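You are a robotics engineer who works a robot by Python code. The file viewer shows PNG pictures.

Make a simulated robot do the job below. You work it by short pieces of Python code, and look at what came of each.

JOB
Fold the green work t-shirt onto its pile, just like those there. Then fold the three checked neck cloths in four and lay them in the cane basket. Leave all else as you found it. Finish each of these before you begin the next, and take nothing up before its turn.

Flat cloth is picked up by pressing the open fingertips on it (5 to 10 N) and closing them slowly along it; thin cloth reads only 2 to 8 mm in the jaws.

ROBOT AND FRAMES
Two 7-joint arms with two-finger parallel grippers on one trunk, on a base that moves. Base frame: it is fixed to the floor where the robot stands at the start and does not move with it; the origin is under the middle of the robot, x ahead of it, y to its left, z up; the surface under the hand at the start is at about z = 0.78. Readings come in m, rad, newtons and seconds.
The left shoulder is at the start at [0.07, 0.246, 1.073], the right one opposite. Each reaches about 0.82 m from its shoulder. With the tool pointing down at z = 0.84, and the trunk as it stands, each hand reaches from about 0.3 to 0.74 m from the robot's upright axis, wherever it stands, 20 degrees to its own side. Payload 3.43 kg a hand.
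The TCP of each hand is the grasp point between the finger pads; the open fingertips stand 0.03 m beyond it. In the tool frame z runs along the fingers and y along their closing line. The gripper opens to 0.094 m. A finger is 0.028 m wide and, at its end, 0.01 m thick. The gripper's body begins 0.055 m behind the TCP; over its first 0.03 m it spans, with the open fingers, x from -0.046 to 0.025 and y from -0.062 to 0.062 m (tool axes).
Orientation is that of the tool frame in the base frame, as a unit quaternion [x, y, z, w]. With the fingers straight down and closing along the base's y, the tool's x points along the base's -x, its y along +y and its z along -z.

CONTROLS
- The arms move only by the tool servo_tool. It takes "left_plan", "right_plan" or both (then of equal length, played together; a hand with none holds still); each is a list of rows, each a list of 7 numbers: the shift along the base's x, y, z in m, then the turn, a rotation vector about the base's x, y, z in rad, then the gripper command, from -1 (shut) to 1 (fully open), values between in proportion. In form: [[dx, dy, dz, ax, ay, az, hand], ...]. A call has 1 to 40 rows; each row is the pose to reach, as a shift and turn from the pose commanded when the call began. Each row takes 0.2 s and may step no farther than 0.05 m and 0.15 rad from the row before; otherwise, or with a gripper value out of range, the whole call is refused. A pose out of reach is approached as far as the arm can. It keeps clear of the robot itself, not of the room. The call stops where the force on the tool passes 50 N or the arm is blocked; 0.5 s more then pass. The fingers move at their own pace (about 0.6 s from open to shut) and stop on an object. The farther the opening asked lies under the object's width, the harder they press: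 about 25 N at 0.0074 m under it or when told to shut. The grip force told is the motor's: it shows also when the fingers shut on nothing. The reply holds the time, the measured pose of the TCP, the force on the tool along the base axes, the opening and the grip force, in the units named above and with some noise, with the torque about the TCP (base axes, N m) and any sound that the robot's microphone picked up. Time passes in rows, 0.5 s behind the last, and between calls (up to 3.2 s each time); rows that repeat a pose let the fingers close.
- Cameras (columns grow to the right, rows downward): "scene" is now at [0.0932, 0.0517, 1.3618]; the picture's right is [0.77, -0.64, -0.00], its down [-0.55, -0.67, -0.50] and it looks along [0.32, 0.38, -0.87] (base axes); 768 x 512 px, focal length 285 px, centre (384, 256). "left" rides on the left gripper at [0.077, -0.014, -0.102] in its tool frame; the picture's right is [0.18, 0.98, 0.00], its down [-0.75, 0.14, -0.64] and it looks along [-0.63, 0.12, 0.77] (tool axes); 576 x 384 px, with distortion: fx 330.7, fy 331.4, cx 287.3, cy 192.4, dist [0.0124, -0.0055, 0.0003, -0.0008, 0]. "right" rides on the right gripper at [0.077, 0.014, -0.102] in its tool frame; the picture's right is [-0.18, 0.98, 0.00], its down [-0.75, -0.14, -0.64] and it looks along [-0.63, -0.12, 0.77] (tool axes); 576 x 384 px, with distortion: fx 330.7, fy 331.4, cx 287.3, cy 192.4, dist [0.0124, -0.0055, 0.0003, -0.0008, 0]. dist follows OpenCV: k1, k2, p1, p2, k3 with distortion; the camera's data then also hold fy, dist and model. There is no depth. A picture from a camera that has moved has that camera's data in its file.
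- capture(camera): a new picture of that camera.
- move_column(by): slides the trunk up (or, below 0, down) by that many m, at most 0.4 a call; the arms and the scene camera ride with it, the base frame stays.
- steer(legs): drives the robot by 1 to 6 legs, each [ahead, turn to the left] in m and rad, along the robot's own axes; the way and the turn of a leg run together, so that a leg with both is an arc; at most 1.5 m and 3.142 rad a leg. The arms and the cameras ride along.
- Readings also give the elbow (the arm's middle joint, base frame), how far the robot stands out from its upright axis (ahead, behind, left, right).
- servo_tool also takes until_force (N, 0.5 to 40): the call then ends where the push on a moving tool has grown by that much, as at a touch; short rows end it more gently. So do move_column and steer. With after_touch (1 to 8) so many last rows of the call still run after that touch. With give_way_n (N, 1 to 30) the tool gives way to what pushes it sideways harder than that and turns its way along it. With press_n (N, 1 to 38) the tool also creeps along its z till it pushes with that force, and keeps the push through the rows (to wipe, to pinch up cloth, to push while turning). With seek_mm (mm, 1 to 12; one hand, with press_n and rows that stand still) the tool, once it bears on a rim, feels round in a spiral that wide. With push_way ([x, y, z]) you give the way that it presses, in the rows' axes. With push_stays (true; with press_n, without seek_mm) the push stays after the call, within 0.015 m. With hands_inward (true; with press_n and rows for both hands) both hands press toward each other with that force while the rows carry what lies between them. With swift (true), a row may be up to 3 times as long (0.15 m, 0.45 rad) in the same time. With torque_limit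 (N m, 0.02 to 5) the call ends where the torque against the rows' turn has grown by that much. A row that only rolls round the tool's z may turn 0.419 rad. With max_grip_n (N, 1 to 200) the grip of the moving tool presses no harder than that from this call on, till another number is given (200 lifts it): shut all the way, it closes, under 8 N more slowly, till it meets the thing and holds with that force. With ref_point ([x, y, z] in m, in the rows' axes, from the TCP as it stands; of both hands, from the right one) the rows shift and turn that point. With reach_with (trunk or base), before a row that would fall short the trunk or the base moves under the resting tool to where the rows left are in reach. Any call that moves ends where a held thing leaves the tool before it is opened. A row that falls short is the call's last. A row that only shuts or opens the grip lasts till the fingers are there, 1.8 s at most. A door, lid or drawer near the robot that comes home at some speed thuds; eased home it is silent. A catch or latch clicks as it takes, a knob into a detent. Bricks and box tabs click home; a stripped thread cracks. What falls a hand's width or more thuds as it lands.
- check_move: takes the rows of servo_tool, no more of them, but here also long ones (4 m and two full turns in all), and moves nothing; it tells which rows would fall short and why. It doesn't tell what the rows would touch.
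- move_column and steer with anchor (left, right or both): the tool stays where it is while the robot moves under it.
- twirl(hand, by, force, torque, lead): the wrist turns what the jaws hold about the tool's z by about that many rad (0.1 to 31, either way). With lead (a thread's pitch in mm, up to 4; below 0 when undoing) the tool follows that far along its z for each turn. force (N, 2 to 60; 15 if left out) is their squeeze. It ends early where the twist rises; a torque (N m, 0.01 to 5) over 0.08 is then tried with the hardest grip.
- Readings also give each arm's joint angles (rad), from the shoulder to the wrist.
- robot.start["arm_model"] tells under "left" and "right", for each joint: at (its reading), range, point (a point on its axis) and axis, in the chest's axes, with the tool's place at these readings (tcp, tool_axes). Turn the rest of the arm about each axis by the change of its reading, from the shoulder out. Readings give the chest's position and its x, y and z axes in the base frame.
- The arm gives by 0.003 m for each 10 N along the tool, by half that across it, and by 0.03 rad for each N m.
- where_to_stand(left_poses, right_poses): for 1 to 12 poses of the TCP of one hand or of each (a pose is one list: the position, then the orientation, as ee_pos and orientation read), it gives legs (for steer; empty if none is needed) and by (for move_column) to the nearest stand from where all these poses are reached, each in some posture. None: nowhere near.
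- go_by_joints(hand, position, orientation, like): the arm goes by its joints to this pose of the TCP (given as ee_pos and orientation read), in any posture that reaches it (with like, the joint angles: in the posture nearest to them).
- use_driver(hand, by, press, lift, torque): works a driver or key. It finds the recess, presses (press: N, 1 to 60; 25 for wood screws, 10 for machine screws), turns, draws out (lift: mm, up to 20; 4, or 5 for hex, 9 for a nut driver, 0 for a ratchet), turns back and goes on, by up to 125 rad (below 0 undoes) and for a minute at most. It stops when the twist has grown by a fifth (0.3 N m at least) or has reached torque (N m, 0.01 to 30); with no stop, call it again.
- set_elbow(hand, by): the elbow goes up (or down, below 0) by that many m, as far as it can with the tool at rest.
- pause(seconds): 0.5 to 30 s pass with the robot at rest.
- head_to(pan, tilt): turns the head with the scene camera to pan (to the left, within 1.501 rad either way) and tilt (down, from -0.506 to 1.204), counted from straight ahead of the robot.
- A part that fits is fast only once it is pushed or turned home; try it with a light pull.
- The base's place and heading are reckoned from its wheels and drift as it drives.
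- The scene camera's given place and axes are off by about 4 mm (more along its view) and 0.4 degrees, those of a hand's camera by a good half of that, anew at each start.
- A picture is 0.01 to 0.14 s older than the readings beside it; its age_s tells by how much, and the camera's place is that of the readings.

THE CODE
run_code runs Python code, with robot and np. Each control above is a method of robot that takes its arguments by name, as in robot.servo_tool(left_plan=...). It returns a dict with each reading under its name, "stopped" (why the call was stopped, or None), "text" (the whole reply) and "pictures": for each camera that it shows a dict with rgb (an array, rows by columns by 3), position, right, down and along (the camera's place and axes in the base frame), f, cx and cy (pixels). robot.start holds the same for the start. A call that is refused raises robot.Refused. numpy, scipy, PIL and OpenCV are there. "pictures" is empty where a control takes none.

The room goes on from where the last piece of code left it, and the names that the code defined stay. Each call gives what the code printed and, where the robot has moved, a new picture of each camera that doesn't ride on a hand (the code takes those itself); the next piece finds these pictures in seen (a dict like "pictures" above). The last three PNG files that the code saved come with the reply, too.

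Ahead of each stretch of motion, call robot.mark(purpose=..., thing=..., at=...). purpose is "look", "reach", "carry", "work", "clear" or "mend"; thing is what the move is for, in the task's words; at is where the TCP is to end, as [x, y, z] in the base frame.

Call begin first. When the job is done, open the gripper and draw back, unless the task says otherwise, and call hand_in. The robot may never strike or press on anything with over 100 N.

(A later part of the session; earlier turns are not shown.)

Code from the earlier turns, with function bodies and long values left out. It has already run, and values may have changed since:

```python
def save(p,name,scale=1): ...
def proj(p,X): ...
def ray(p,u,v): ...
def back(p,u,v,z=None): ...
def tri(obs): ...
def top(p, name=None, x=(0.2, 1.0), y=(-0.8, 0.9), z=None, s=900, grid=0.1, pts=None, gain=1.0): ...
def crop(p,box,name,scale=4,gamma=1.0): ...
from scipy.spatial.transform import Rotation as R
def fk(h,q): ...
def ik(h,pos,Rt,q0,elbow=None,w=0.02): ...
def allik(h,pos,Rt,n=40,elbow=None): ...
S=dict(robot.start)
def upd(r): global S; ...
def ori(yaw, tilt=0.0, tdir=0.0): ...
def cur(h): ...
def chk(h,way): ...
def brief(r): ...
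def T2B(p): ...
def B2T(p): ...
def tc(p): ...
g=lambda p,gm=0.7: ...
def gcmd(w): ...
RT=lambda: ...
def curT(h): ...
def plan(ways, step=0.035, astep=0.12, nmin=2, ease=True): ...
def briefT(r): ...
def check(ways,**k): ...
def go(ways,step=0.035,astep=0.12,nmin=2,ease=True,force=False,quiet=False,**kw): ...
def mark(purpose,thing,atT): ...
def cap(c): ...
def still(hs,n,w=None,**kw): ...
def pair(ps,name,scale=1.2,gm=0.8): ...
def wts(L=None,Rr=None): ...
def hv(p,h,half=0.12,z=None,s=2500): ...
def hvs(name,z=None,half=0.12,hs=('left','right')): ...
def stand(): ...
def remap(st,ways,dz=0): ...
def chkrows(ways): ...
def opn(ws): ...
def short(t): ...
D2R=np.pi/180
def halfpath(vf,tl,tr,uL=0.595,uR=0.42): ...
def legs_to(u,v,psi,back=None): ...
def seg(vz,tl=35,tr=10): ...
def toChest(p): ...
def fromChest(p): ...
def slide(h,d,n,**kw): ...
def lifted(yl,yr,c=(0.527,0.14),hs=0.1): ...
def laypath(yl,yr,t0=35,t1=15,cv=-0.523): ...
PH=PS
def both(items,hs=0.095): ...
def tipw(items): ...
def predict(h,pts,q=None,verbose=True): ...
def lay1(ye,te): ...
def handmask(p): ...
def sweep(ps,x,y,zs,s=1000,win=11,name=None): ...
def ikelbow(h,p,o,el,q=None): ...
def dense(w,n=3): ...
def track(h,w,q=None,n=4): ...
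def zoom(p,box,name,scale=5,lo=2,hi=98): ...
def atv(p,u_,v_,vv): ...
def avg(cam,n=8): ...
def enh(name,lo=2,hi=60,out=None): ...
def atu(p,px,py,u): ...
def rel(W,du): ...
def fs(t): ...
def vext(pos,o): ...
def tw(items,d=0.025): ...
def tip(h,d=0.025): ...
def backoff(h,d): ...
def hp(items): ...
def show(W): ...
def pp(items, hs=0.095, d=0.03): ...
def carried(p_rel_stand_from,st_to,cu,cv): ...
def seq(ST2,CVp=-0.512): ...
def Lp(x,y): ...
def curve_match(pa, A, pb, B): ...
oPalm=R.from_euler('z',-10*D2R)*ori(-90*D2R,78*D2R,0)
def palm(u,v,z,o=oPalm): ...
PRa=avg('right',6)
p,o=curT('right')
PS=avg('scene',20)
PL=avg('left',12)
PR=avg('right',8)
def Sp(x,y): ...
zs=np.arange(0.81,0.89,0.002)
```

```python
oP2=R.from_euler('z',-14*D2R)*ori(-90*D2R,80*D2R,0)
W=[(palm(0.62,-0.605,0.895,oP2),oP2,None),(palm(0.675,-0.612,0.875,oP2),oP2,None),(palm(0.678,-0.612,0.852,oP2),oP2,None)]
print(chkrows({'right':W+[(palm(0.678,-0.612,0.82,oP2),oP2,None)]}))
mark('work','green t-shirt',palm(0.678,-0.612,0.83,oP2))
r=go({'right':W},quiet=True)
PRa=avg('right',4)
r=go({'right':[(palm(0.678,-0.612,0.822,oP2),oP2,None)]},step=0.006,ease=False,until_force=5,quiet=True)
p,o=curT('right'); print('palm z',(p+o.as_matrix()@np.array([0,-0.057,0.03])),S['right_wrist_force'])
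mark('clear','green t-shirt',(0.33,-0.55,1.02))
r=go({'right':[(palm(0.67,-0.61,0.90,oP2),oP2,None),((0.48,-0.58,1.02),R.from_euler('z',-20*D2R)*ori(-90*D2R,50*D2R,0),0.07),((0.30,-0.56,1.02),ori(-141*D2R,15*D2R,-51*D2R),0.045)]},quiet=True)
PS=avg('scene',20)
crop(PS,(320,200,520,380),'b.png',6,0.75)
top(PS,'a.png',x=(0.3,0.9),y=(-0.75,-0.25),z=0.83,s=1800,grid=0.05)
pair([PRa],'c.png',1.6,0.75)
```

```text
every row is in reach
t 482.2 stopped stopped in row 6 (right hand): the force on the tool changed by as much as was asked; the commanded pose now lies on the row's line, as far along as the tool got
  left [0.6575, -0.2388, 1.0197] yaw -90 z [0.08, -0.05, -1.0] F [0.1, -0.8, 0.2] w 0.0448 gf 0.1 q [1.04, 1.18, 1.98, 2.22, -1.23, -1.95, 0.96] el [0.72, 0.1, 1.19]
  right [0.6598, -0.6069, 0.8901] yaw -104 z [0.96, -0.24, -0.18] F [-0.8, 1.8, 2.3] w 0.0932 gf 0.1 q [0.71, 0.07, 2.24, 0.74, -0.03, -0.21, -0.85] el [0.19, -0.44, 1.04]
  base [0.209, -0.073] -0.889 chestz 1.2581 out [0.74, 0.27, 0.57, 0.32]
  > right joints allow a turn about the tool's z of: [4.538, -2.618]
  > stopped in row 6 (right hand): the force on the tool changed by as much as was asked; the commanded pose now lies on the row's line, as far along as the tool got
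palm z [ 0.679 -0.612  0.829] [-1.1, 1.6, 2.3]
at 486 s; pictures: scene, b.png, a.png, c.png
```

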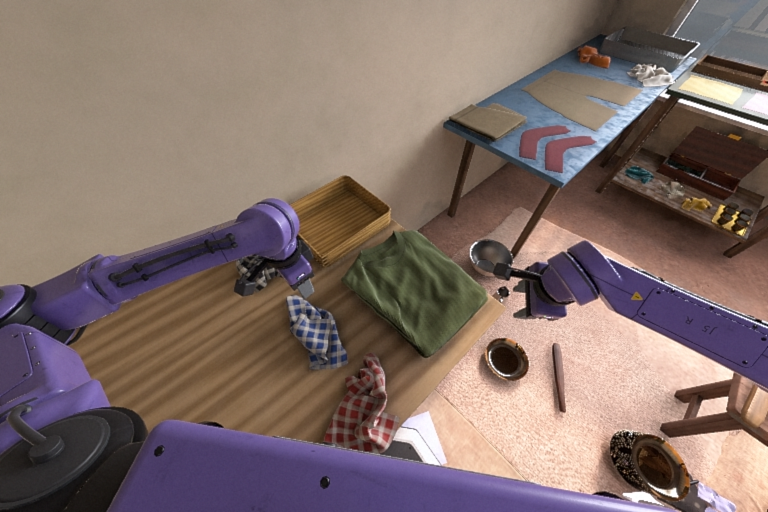

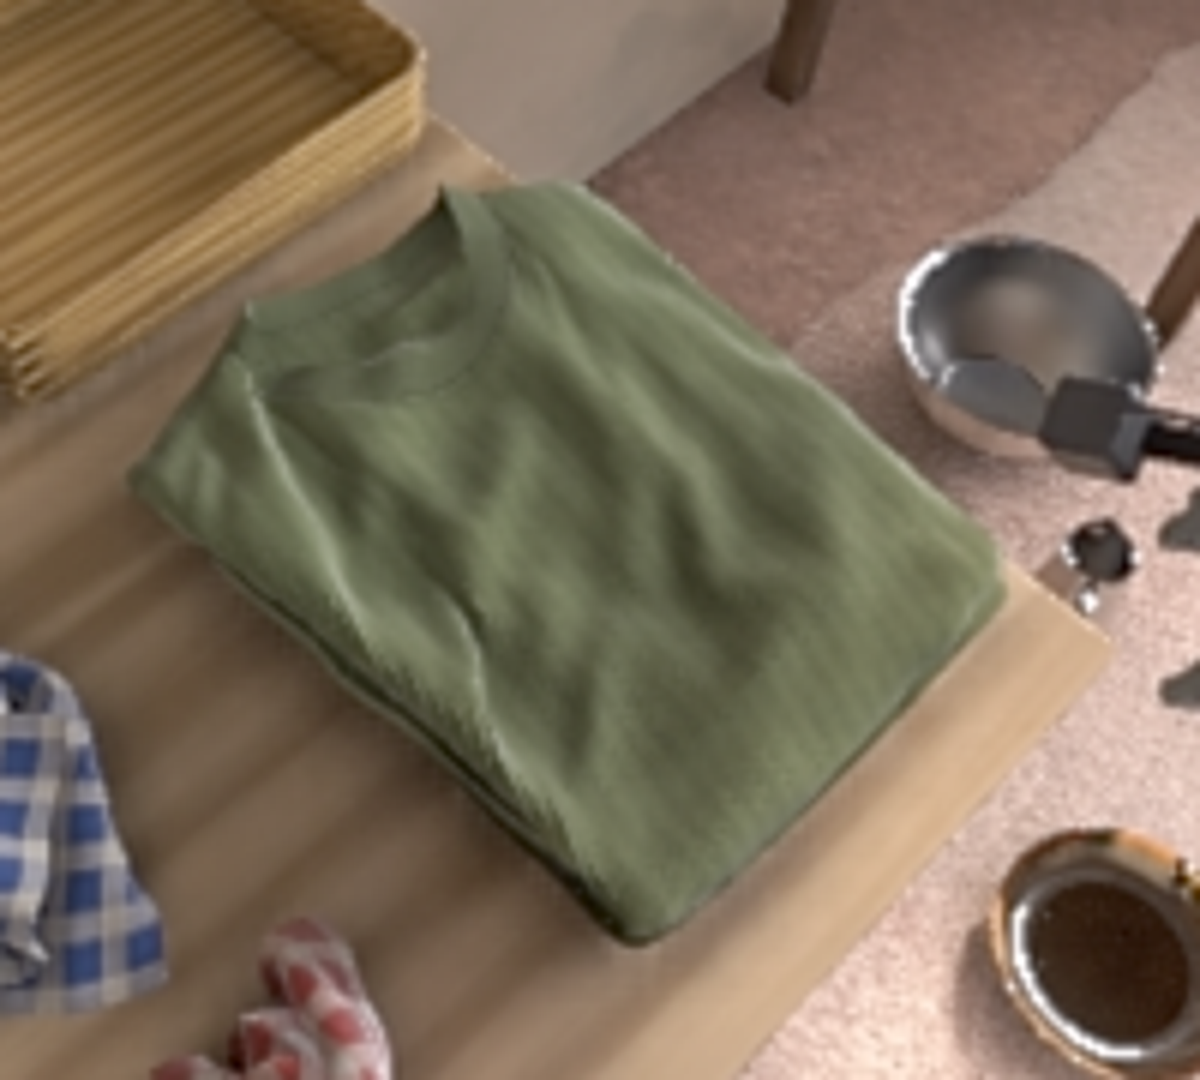

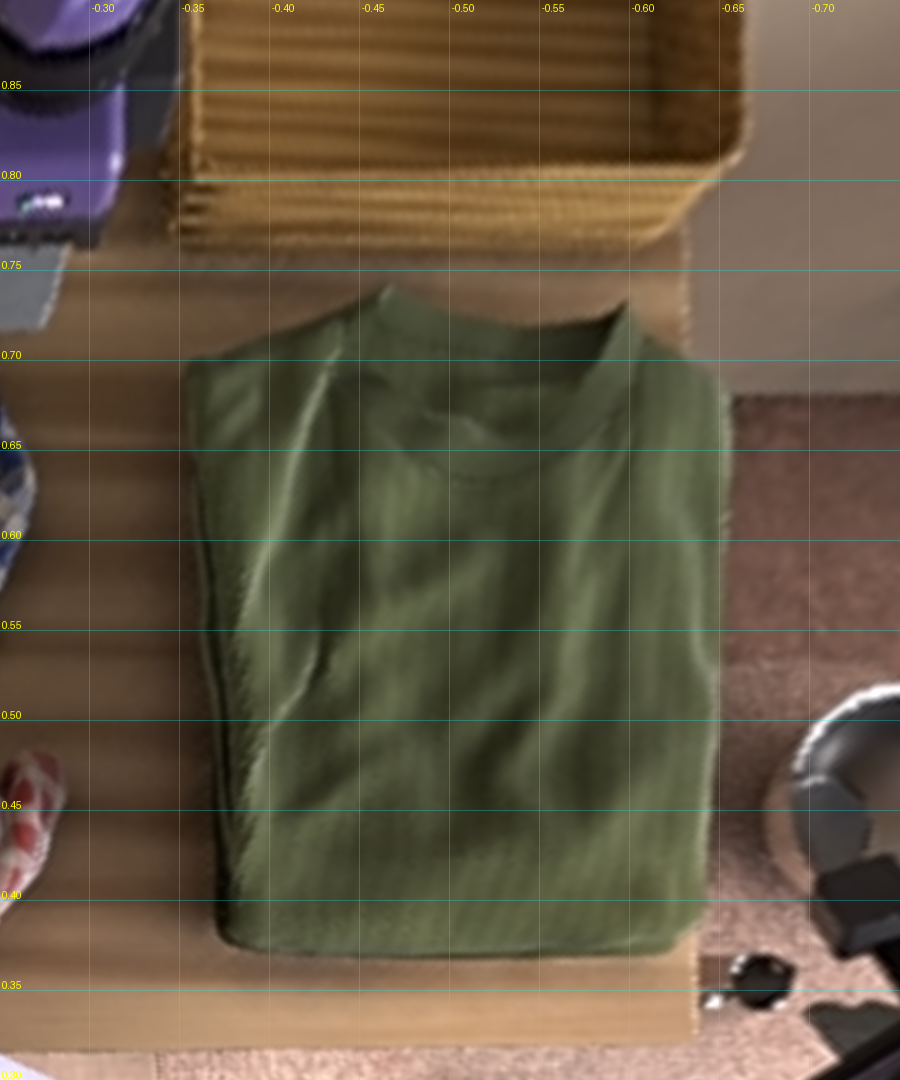

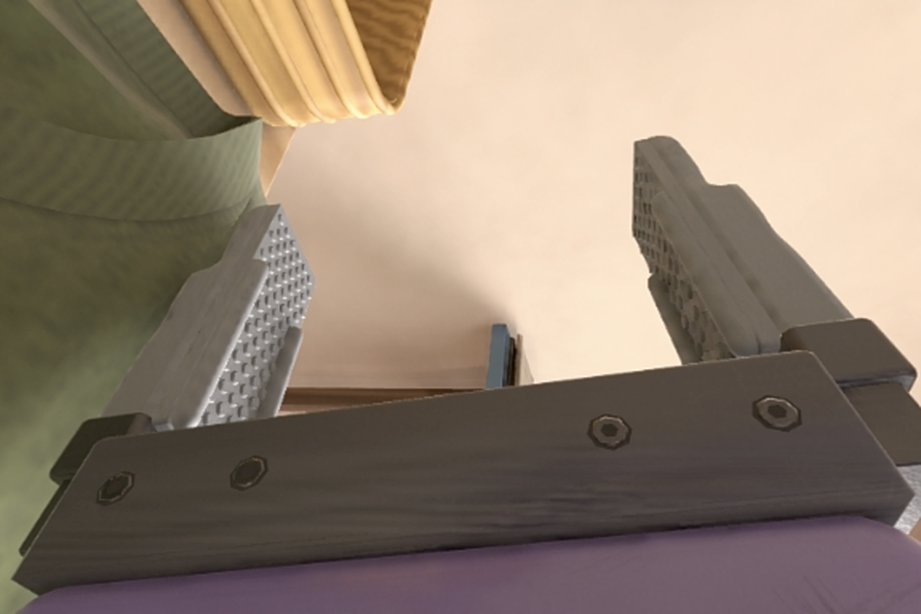

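```python
PS=avg('scene',24); PSpile=PS
crop(PS,(315,345,405,460),'a.png',9,0.8)
crop(PS,(275,285,360,380),'b.png',10,0.8)
top(PH,'c.png',x=(0.28,1.12),y=(-0.36,0.0),z=0.79,s=1700,grid=0.05)
print(PH['position'])
```

```text
[0.198 0.107 1.549]
at 486 s; pictures: a.png, b.png, c.png
```

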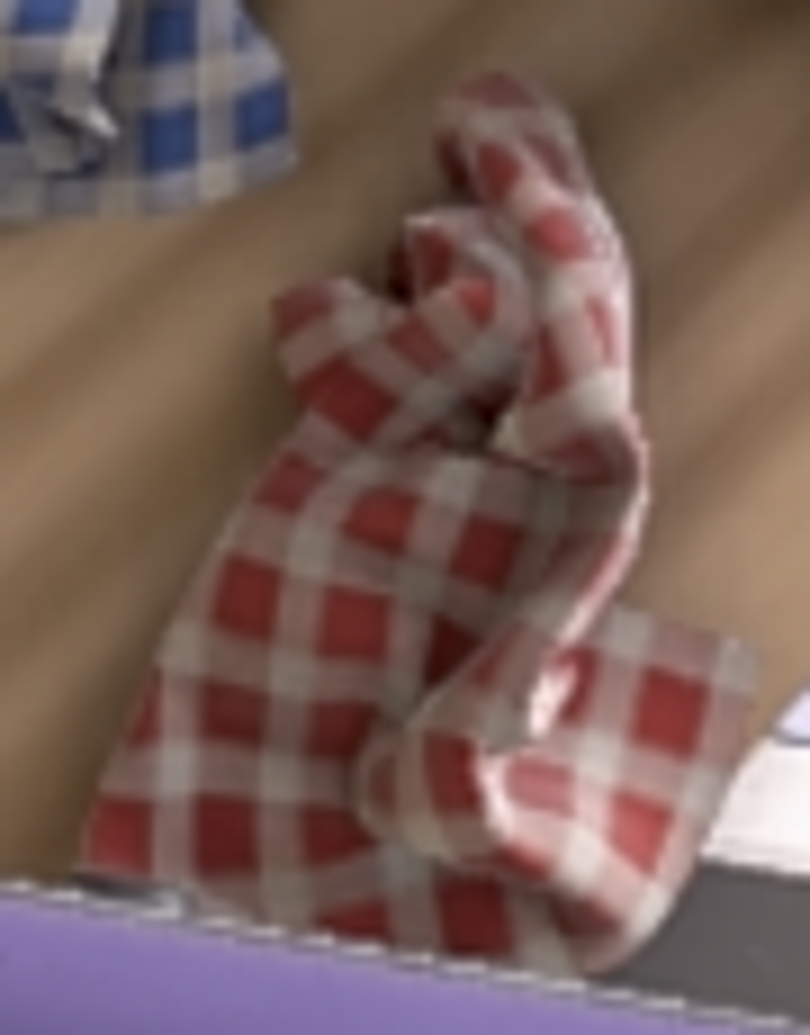

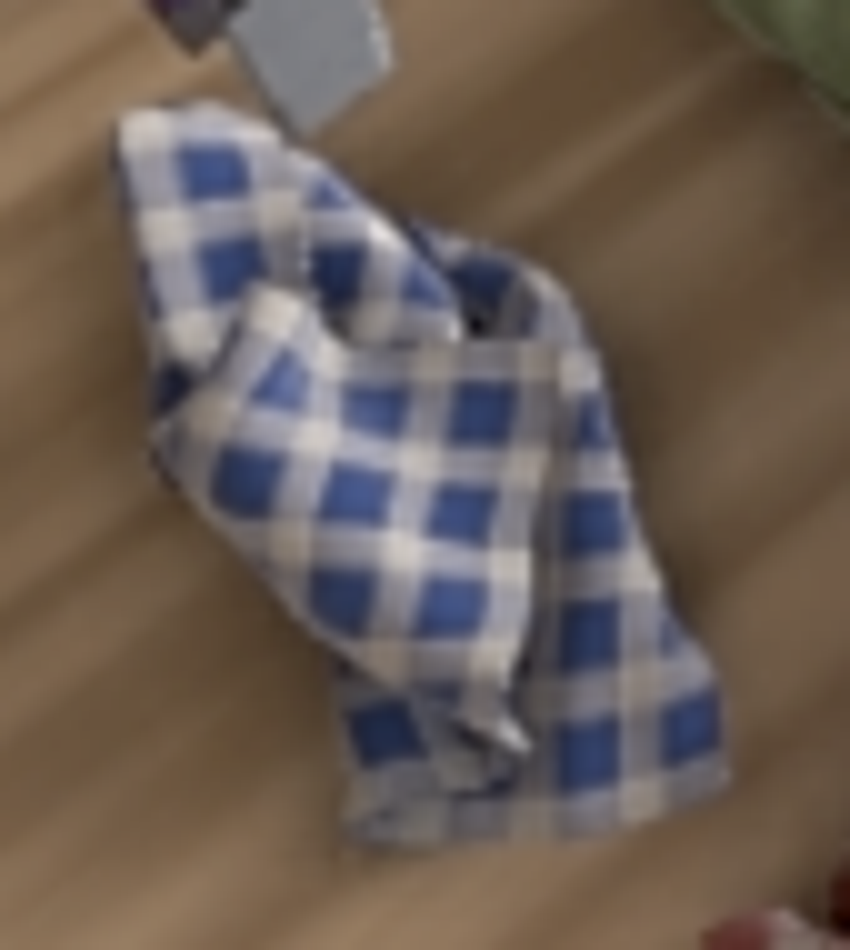

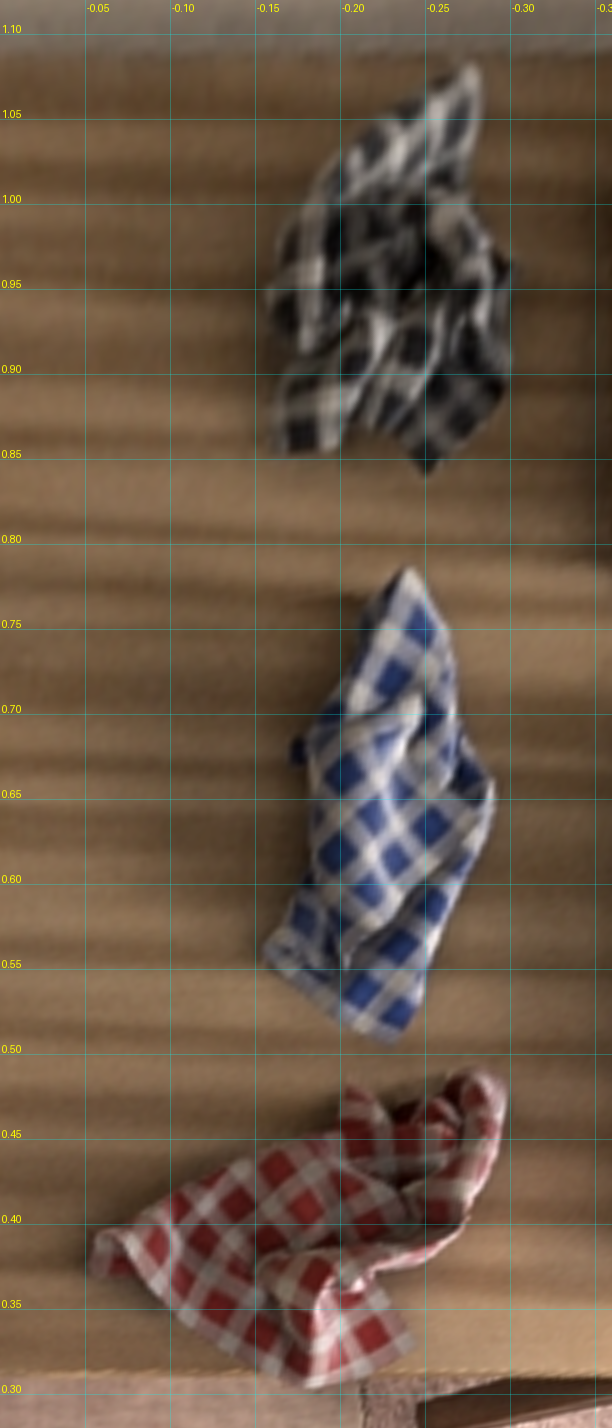

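```python
print(stand())
```

```text
[ 0.209 -0.073 -0.889]
at 486 s; pictures: none, as the robot has not moved
```

```python
PS=avg('scene',8);PL=avg('left',8);PR=avg('right',8)
crop(PS,(0,0,768,512),'a.png',1.6)
crop(PL,(0,0,576,384),'b.png',2)
crop(PR,(0,0,576,384),'c.png',2)
briefT(S)
```

```text
t 486.2 stopped None
  left [0.6576, -0.239, 1.0197] yaw -90 z [0.08, -0.05, -1.0] F [0.4, -1.5, 0.1] w 0.0448 gf 0.2 q [1.04, 1.18, 1.98, 2.22, -1.23, -1.95, 0.96] el [0.72, 0.1, 1.19]
  right [0.2997, -0.5601, 1.0183] yaw -141 z [0.17, -0.2, -0.96] F [1.1, 0.5, -1.0] w 0.0459 gf 0.0 q [1.32, 1.23, 1.64, 2.26, 0.69, 1.63, -1.0] el [-0.07, -0.54, 1.23]
  base [0.209, -0.073] -0.889 chestz 1.2585 out [0.48, 0.27, 0.57, 0.58]
  > right joints allow a turn about the tool's z of: [4.363, -2.094]
at 486 s; pictures: a.png, b.png, c.png
```

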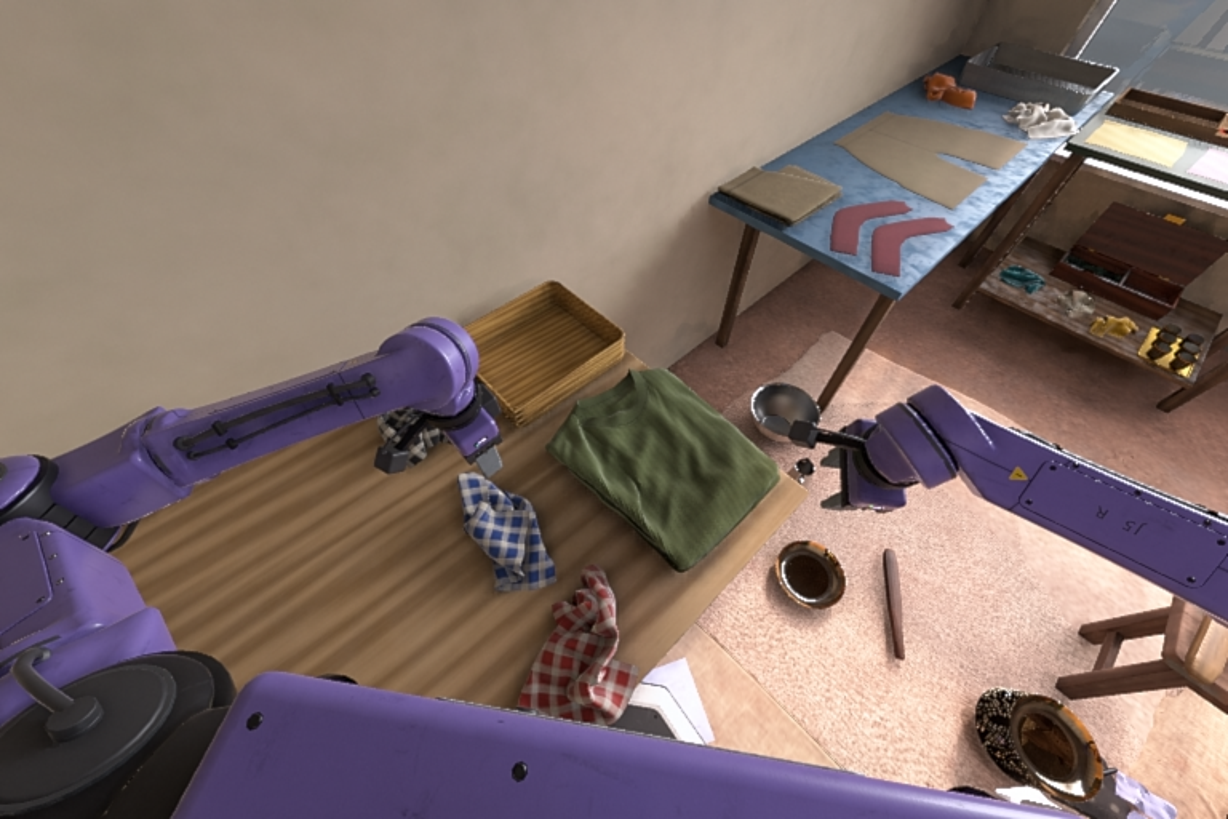

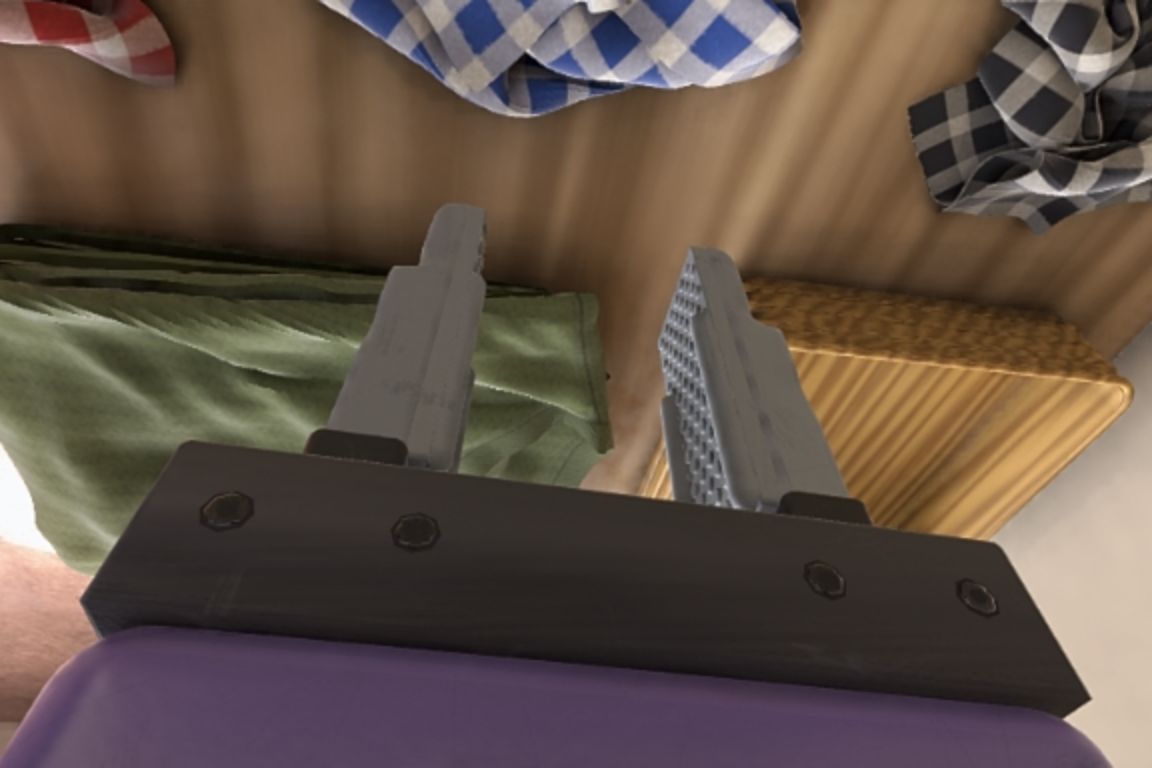

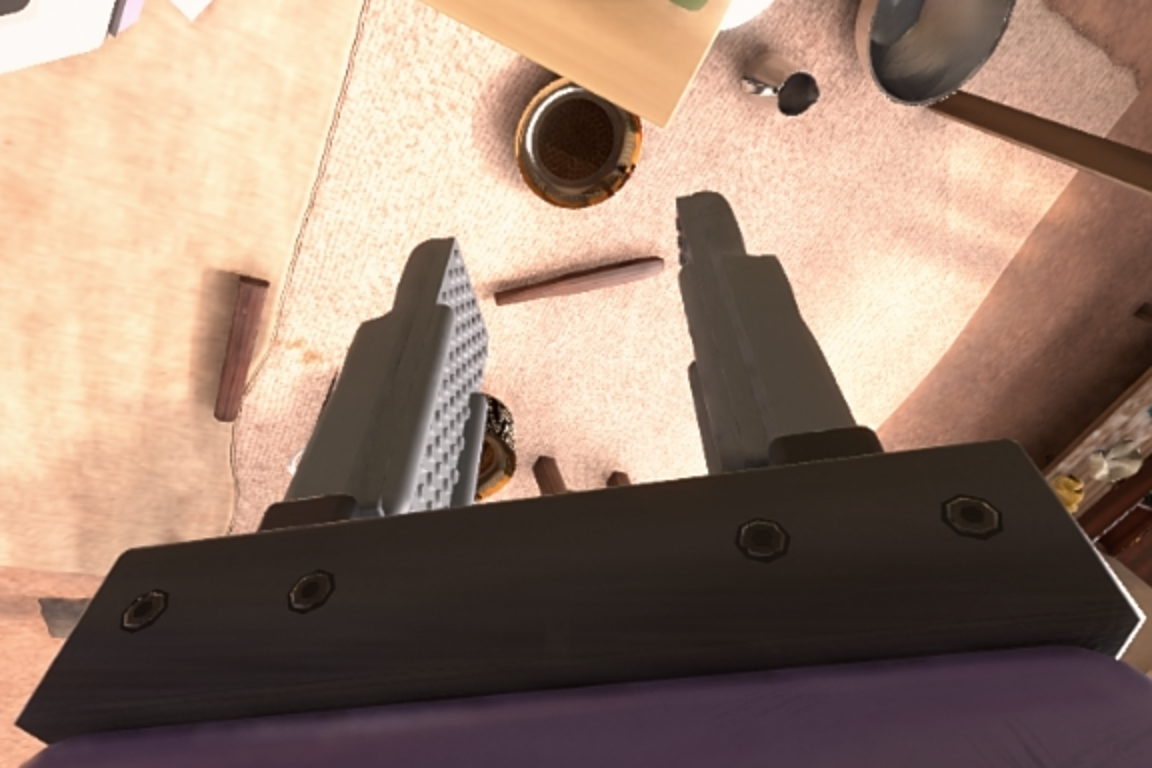

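```python
zoom(PS,(275,285,365,380),'a.png',10,0.5,99.8)
zoom(PS,(315,345,410,460),'b.png',9,0.5,99)
top(PH,'c.png',x=(0.28,1.12),y=(-0.40,0.0),z=0.79,s=1400,grid=0.05)
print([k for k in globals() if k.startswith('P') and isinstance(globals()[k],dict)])
```

```text
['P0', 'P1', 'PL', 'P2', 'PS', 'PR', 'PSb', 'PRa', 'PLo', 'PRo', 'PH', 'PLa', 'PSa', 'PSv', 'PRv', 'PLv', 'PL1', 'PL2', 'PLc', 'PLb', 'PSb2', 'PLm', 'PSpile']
at 486 s; pictures: a.png, b.png, c.png
```

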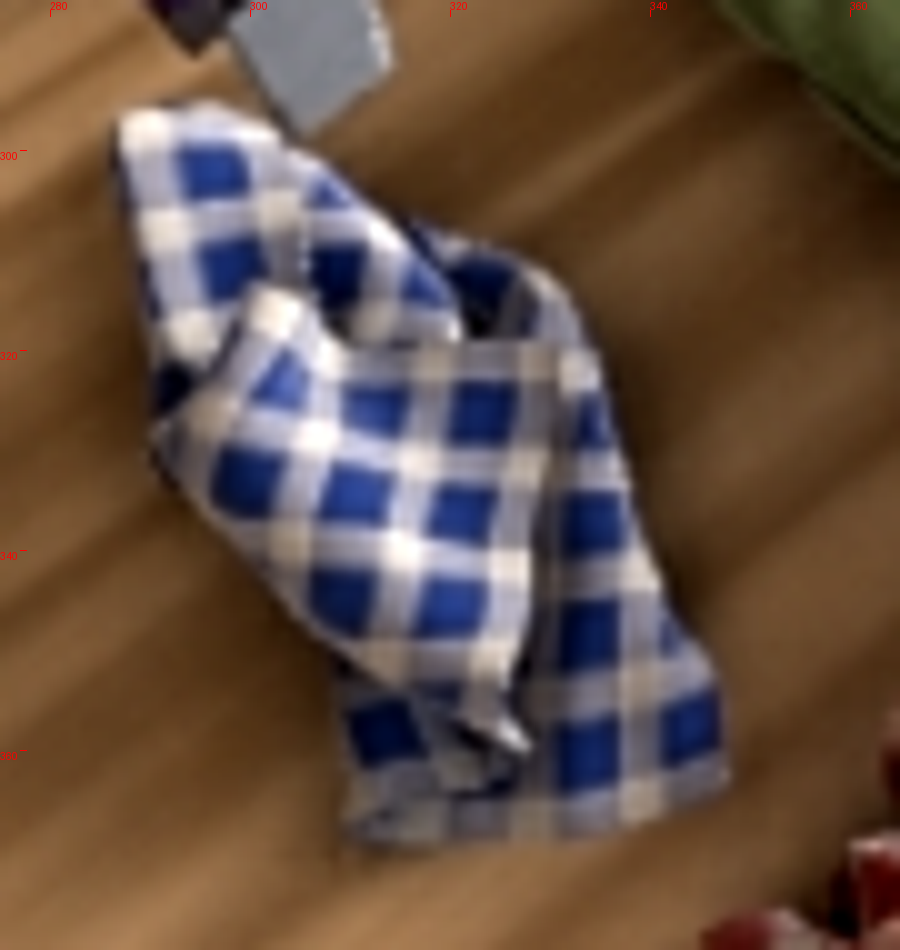

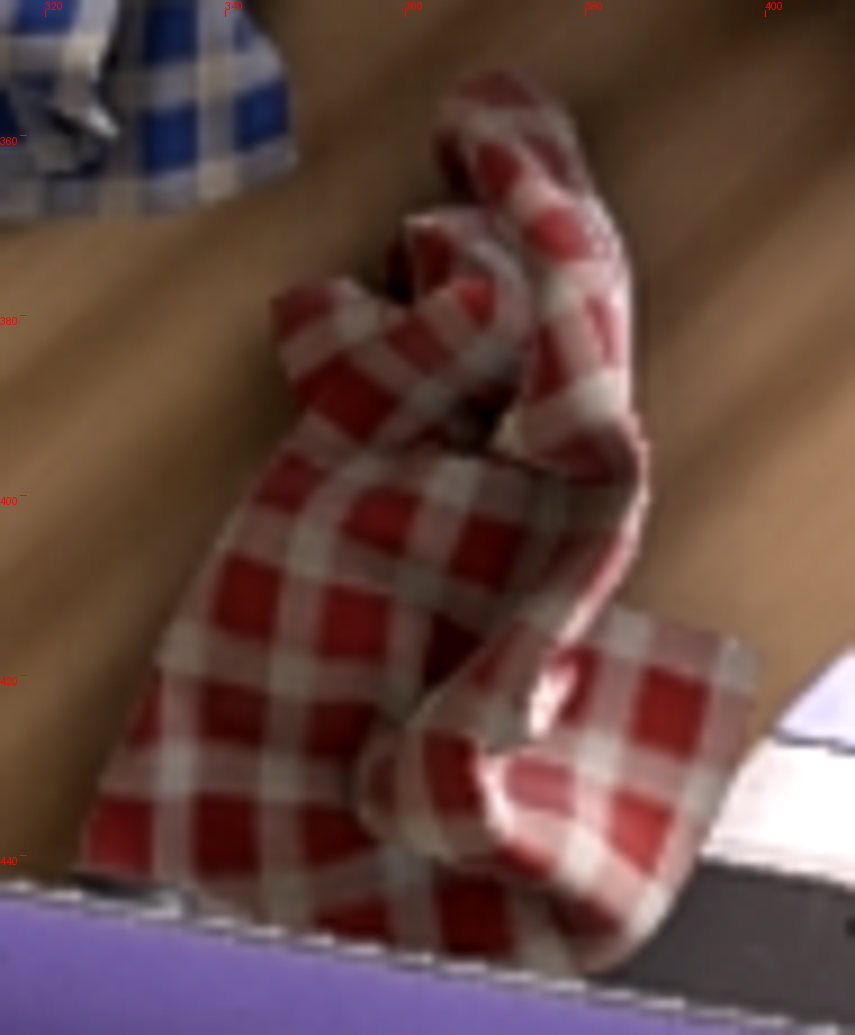

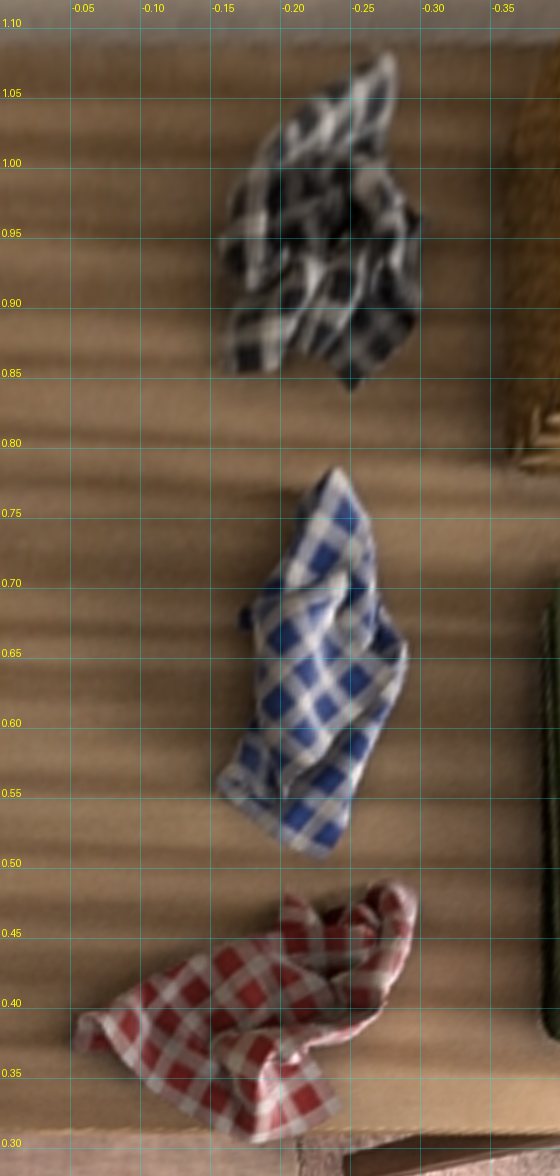

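```python
mark('reach','red checked neck cloth',(0.53,-0.08,1.02))
r=robot.steer(legs=[[-0.204,0]]);briefT(r)
PS=avg('scene',8);PL=avg('left',8);PR=avg('right',8)
crop(PS,(0,0,768,512),'a.png',1.6)
crop(PL,(0,0,576,384),'b.png',2)
crop(PR,(0,0,576,384),'c.png',2)
```

```text
t 488.0 stopped None
  left [0.5338, -0.0854, 1.0184] yaw -90 z [0.07, -0.04, -1.0] F [0.3, -0.7, -0.6] w 0.0448 gf 0.1 q [1.04, 1.18, 1.98, 2.22, -1.23, -1.95, 0.96] el [0.6, 0.25, 1.19]
  right [0.1762, -0.4069, 1.017] yaw -141 z [0.17, -0.2, -0.97] F [0.6, 0.7, -0.3] w 0.0459 gf 0.0 q [1.32, 1.23, 1.64, 2.26, 0.69, 1.63, -0.99] el [-0.19, -0.39, 1.23]
  base [0.085, 0.089] -0.884 chestz 1.2585 out [0.48, 0.27, 0.57, 0.58]
at 488 s; pictures: scene, a.png, b.png, c.png
```

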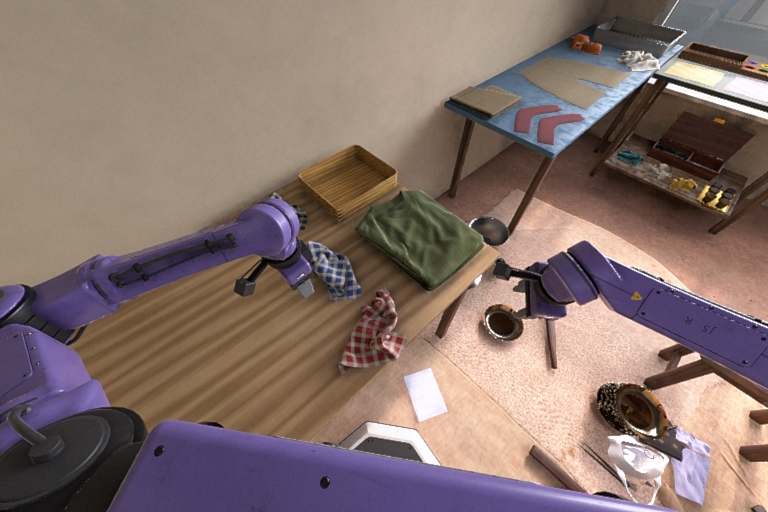

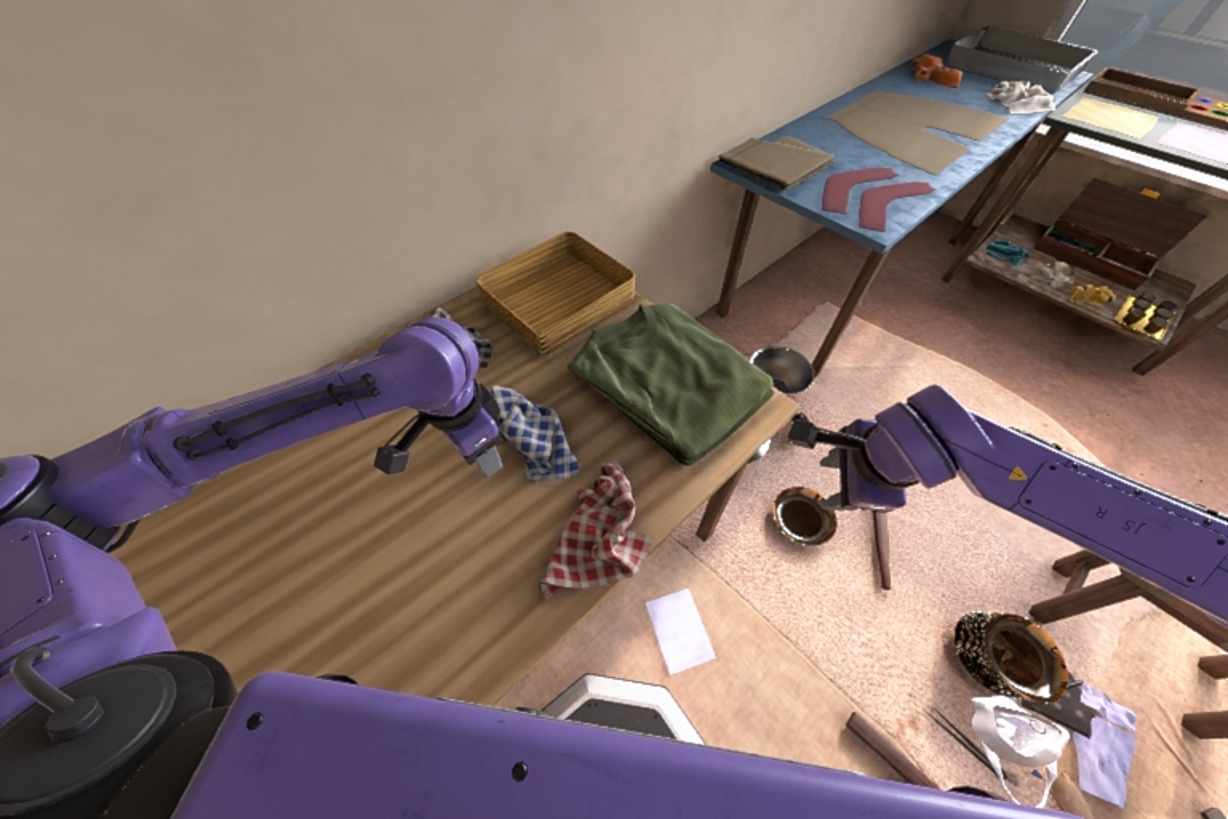

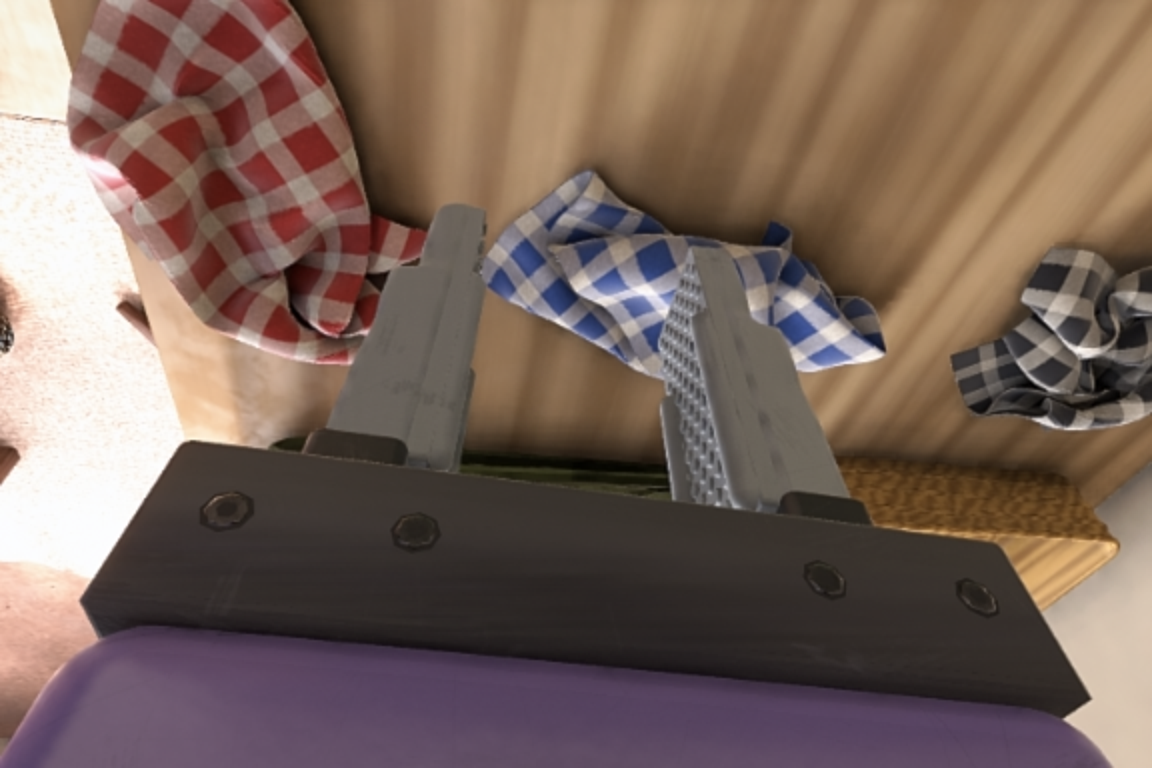

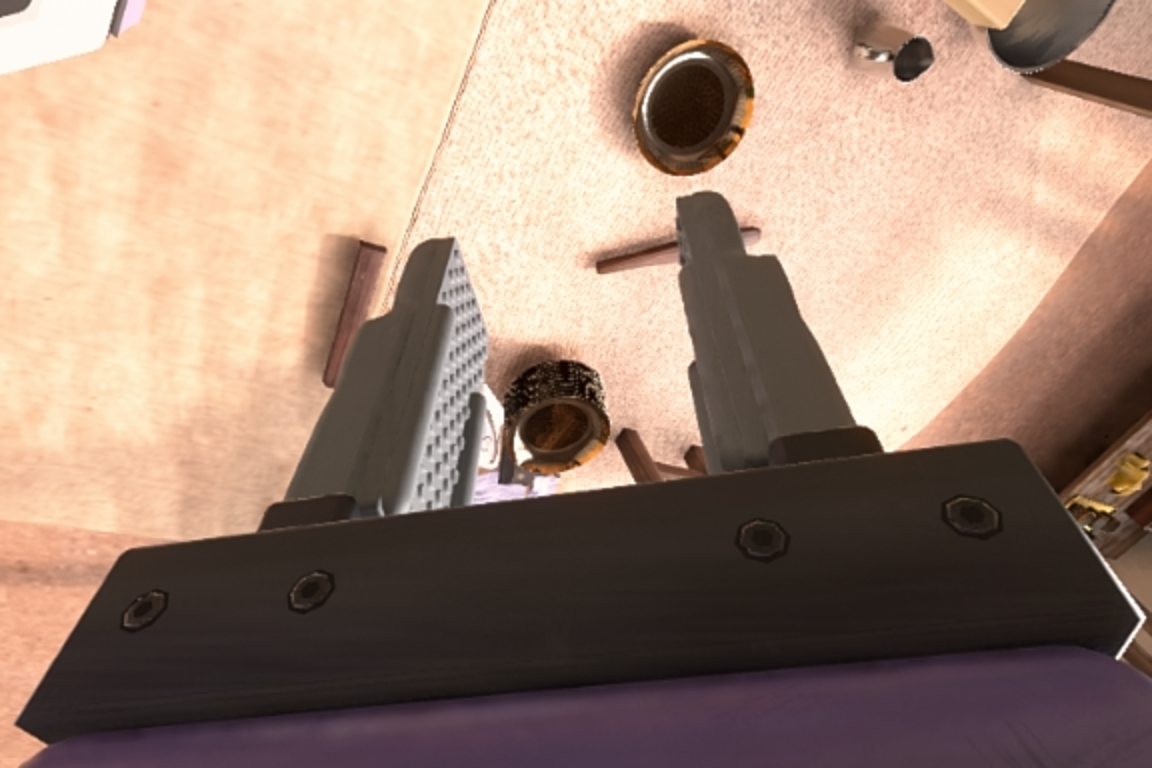

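```python
PSr0,PLr0=PS,PL
zoom(PS,(330,283,412,382),'a.png',10,0.5,99.5)
zoom(PL,(20,0,230,200),'b.png',5,0.5,98)
zoom(PL,(230,70,460,200),'c.png',5,0.5,99.5)
```

```text
at 488 s; pictures: a.png, b.png, c.png
```

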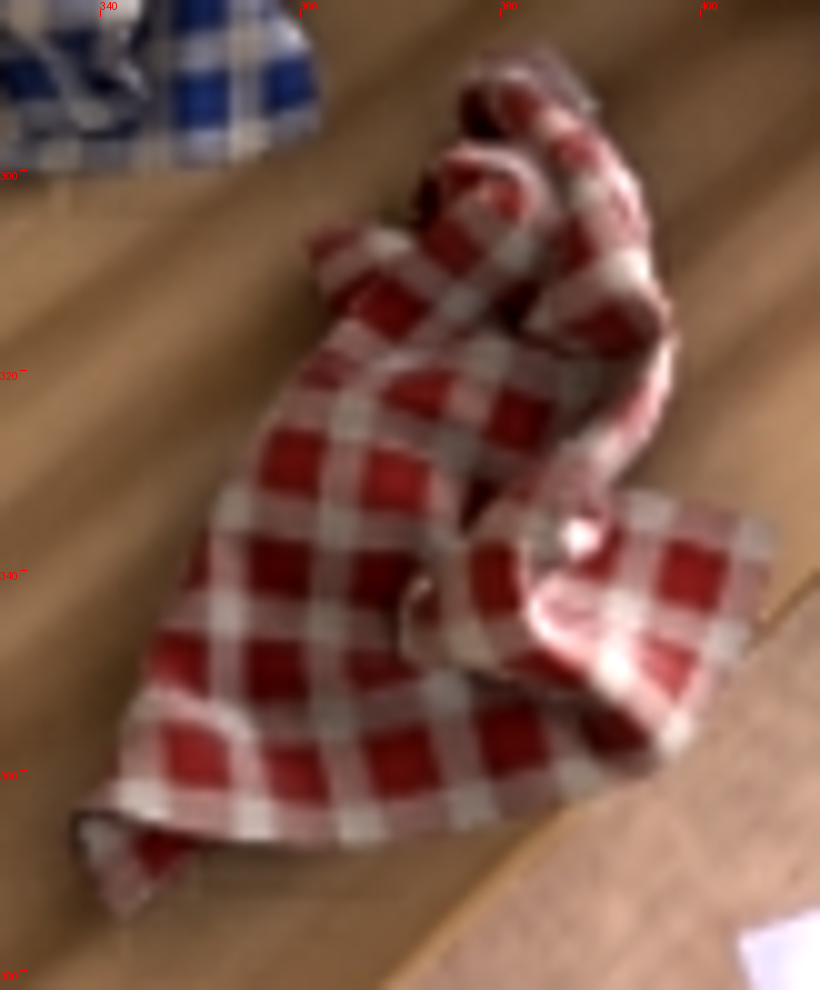

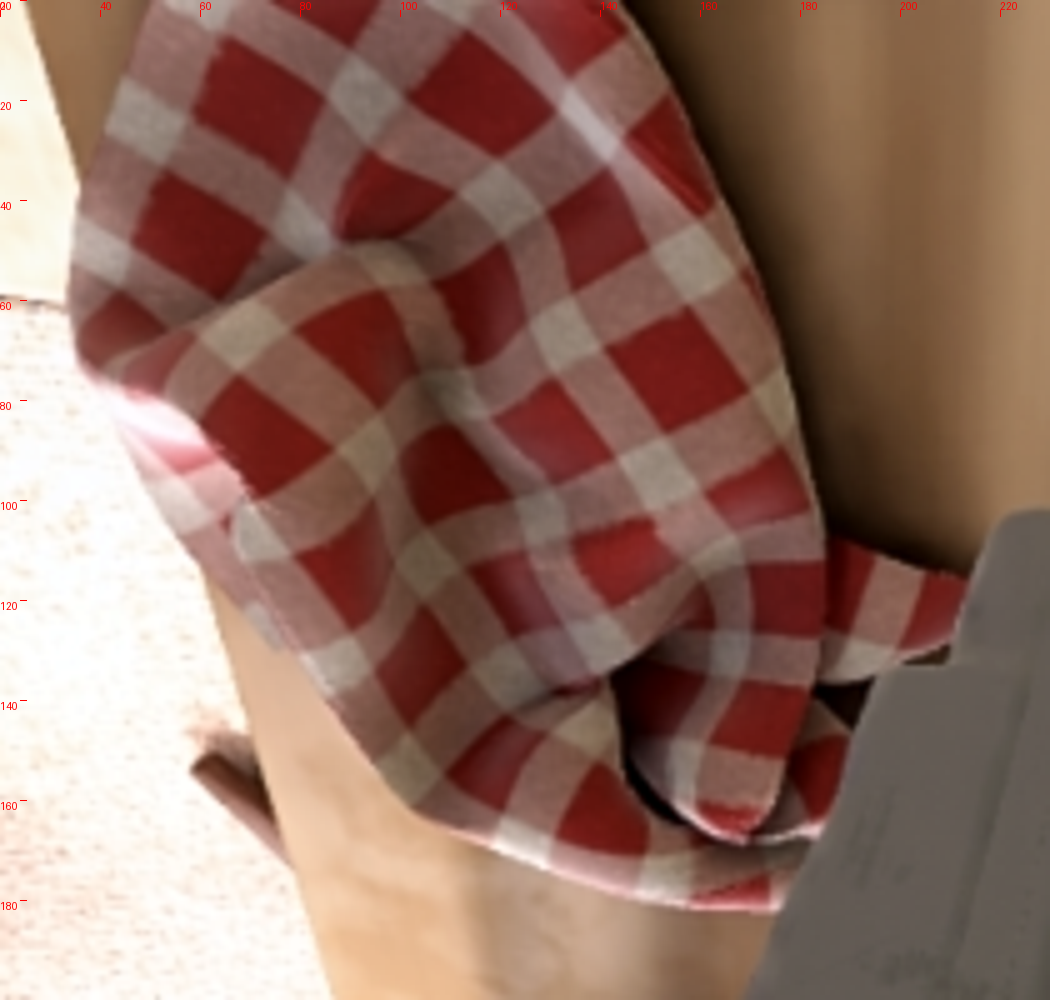

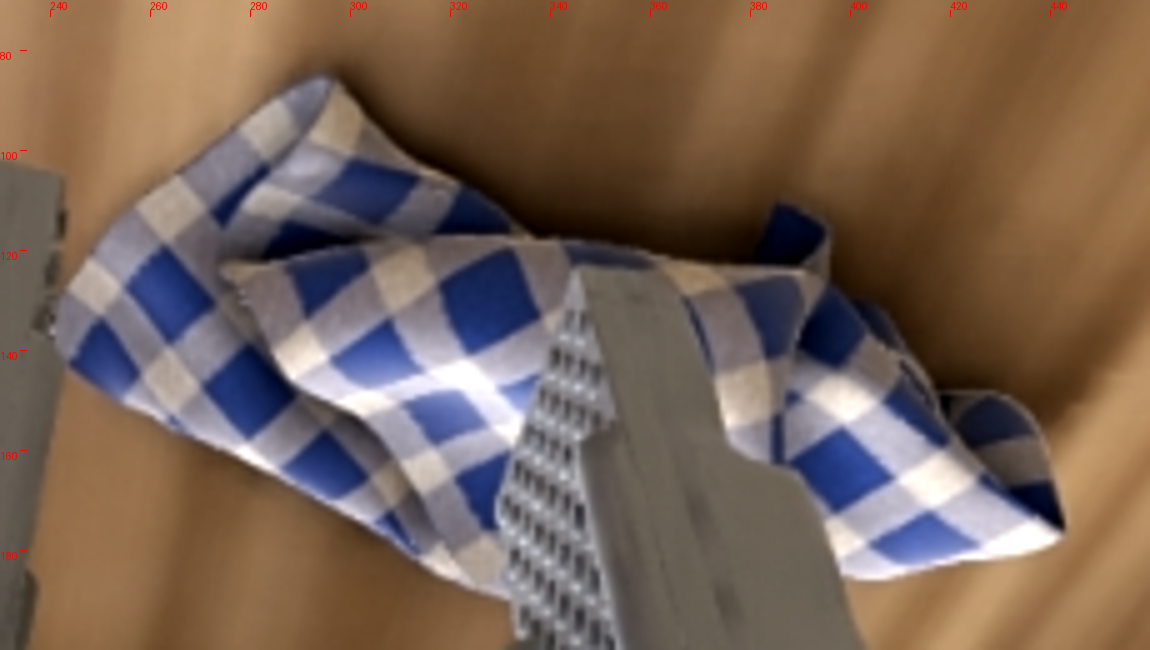

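```python
z2=lambda x,y,b=(330,283),s=10:(b[0]+x/s,b[1]+y/s)
for n,(x,y) in dict(A=(775,518),A_d=(630,485),A_b=(690,745),p1=(755,535),p2=(720,640),p3=(675,730),p4=(585,780),p5=(475,805),p6=(360,820),p7=(250,820),p8=(140,790),fold=(78,815),B=(122,918),B_c=(200,855),C=(312,240)).items():
    print(n,back(PS,*z2(x,y),0.783).round(3))
top(PS,'a.png',x=(0.28,0.52),y=(-0.32,-0.02),z=0.783,s=3000,grid=0.05)
```

```text
A [ 0.336 -0.242  0.783]
A_d [ 0.369 -0.219  0.783]
A_b [ 0.307 -0.182  0.783]
p1 [ 0.336 -0.235  0.783]
p2 [ 0.322 -0.207  0.783]
p3 [ 0.312 -0.182  0.783]
p4 [ 0.319 -0.156  0.783]
p5 [ 0.334 -0.13   0.783]
p6 [ 0.351 -0.105  0.783]
p7 [ 0.37  -0.084  0.783]
p8 [ 0.395 -0.068  0.783]
fold [ 0.401 -0.052  0.783]
B [ 0.373 -0.045  0.783]
B_c [ 0.372 -0.069  0.783]
C [ 0.486 -0.201  0.783]
at 488 s; pictures: a.png
```

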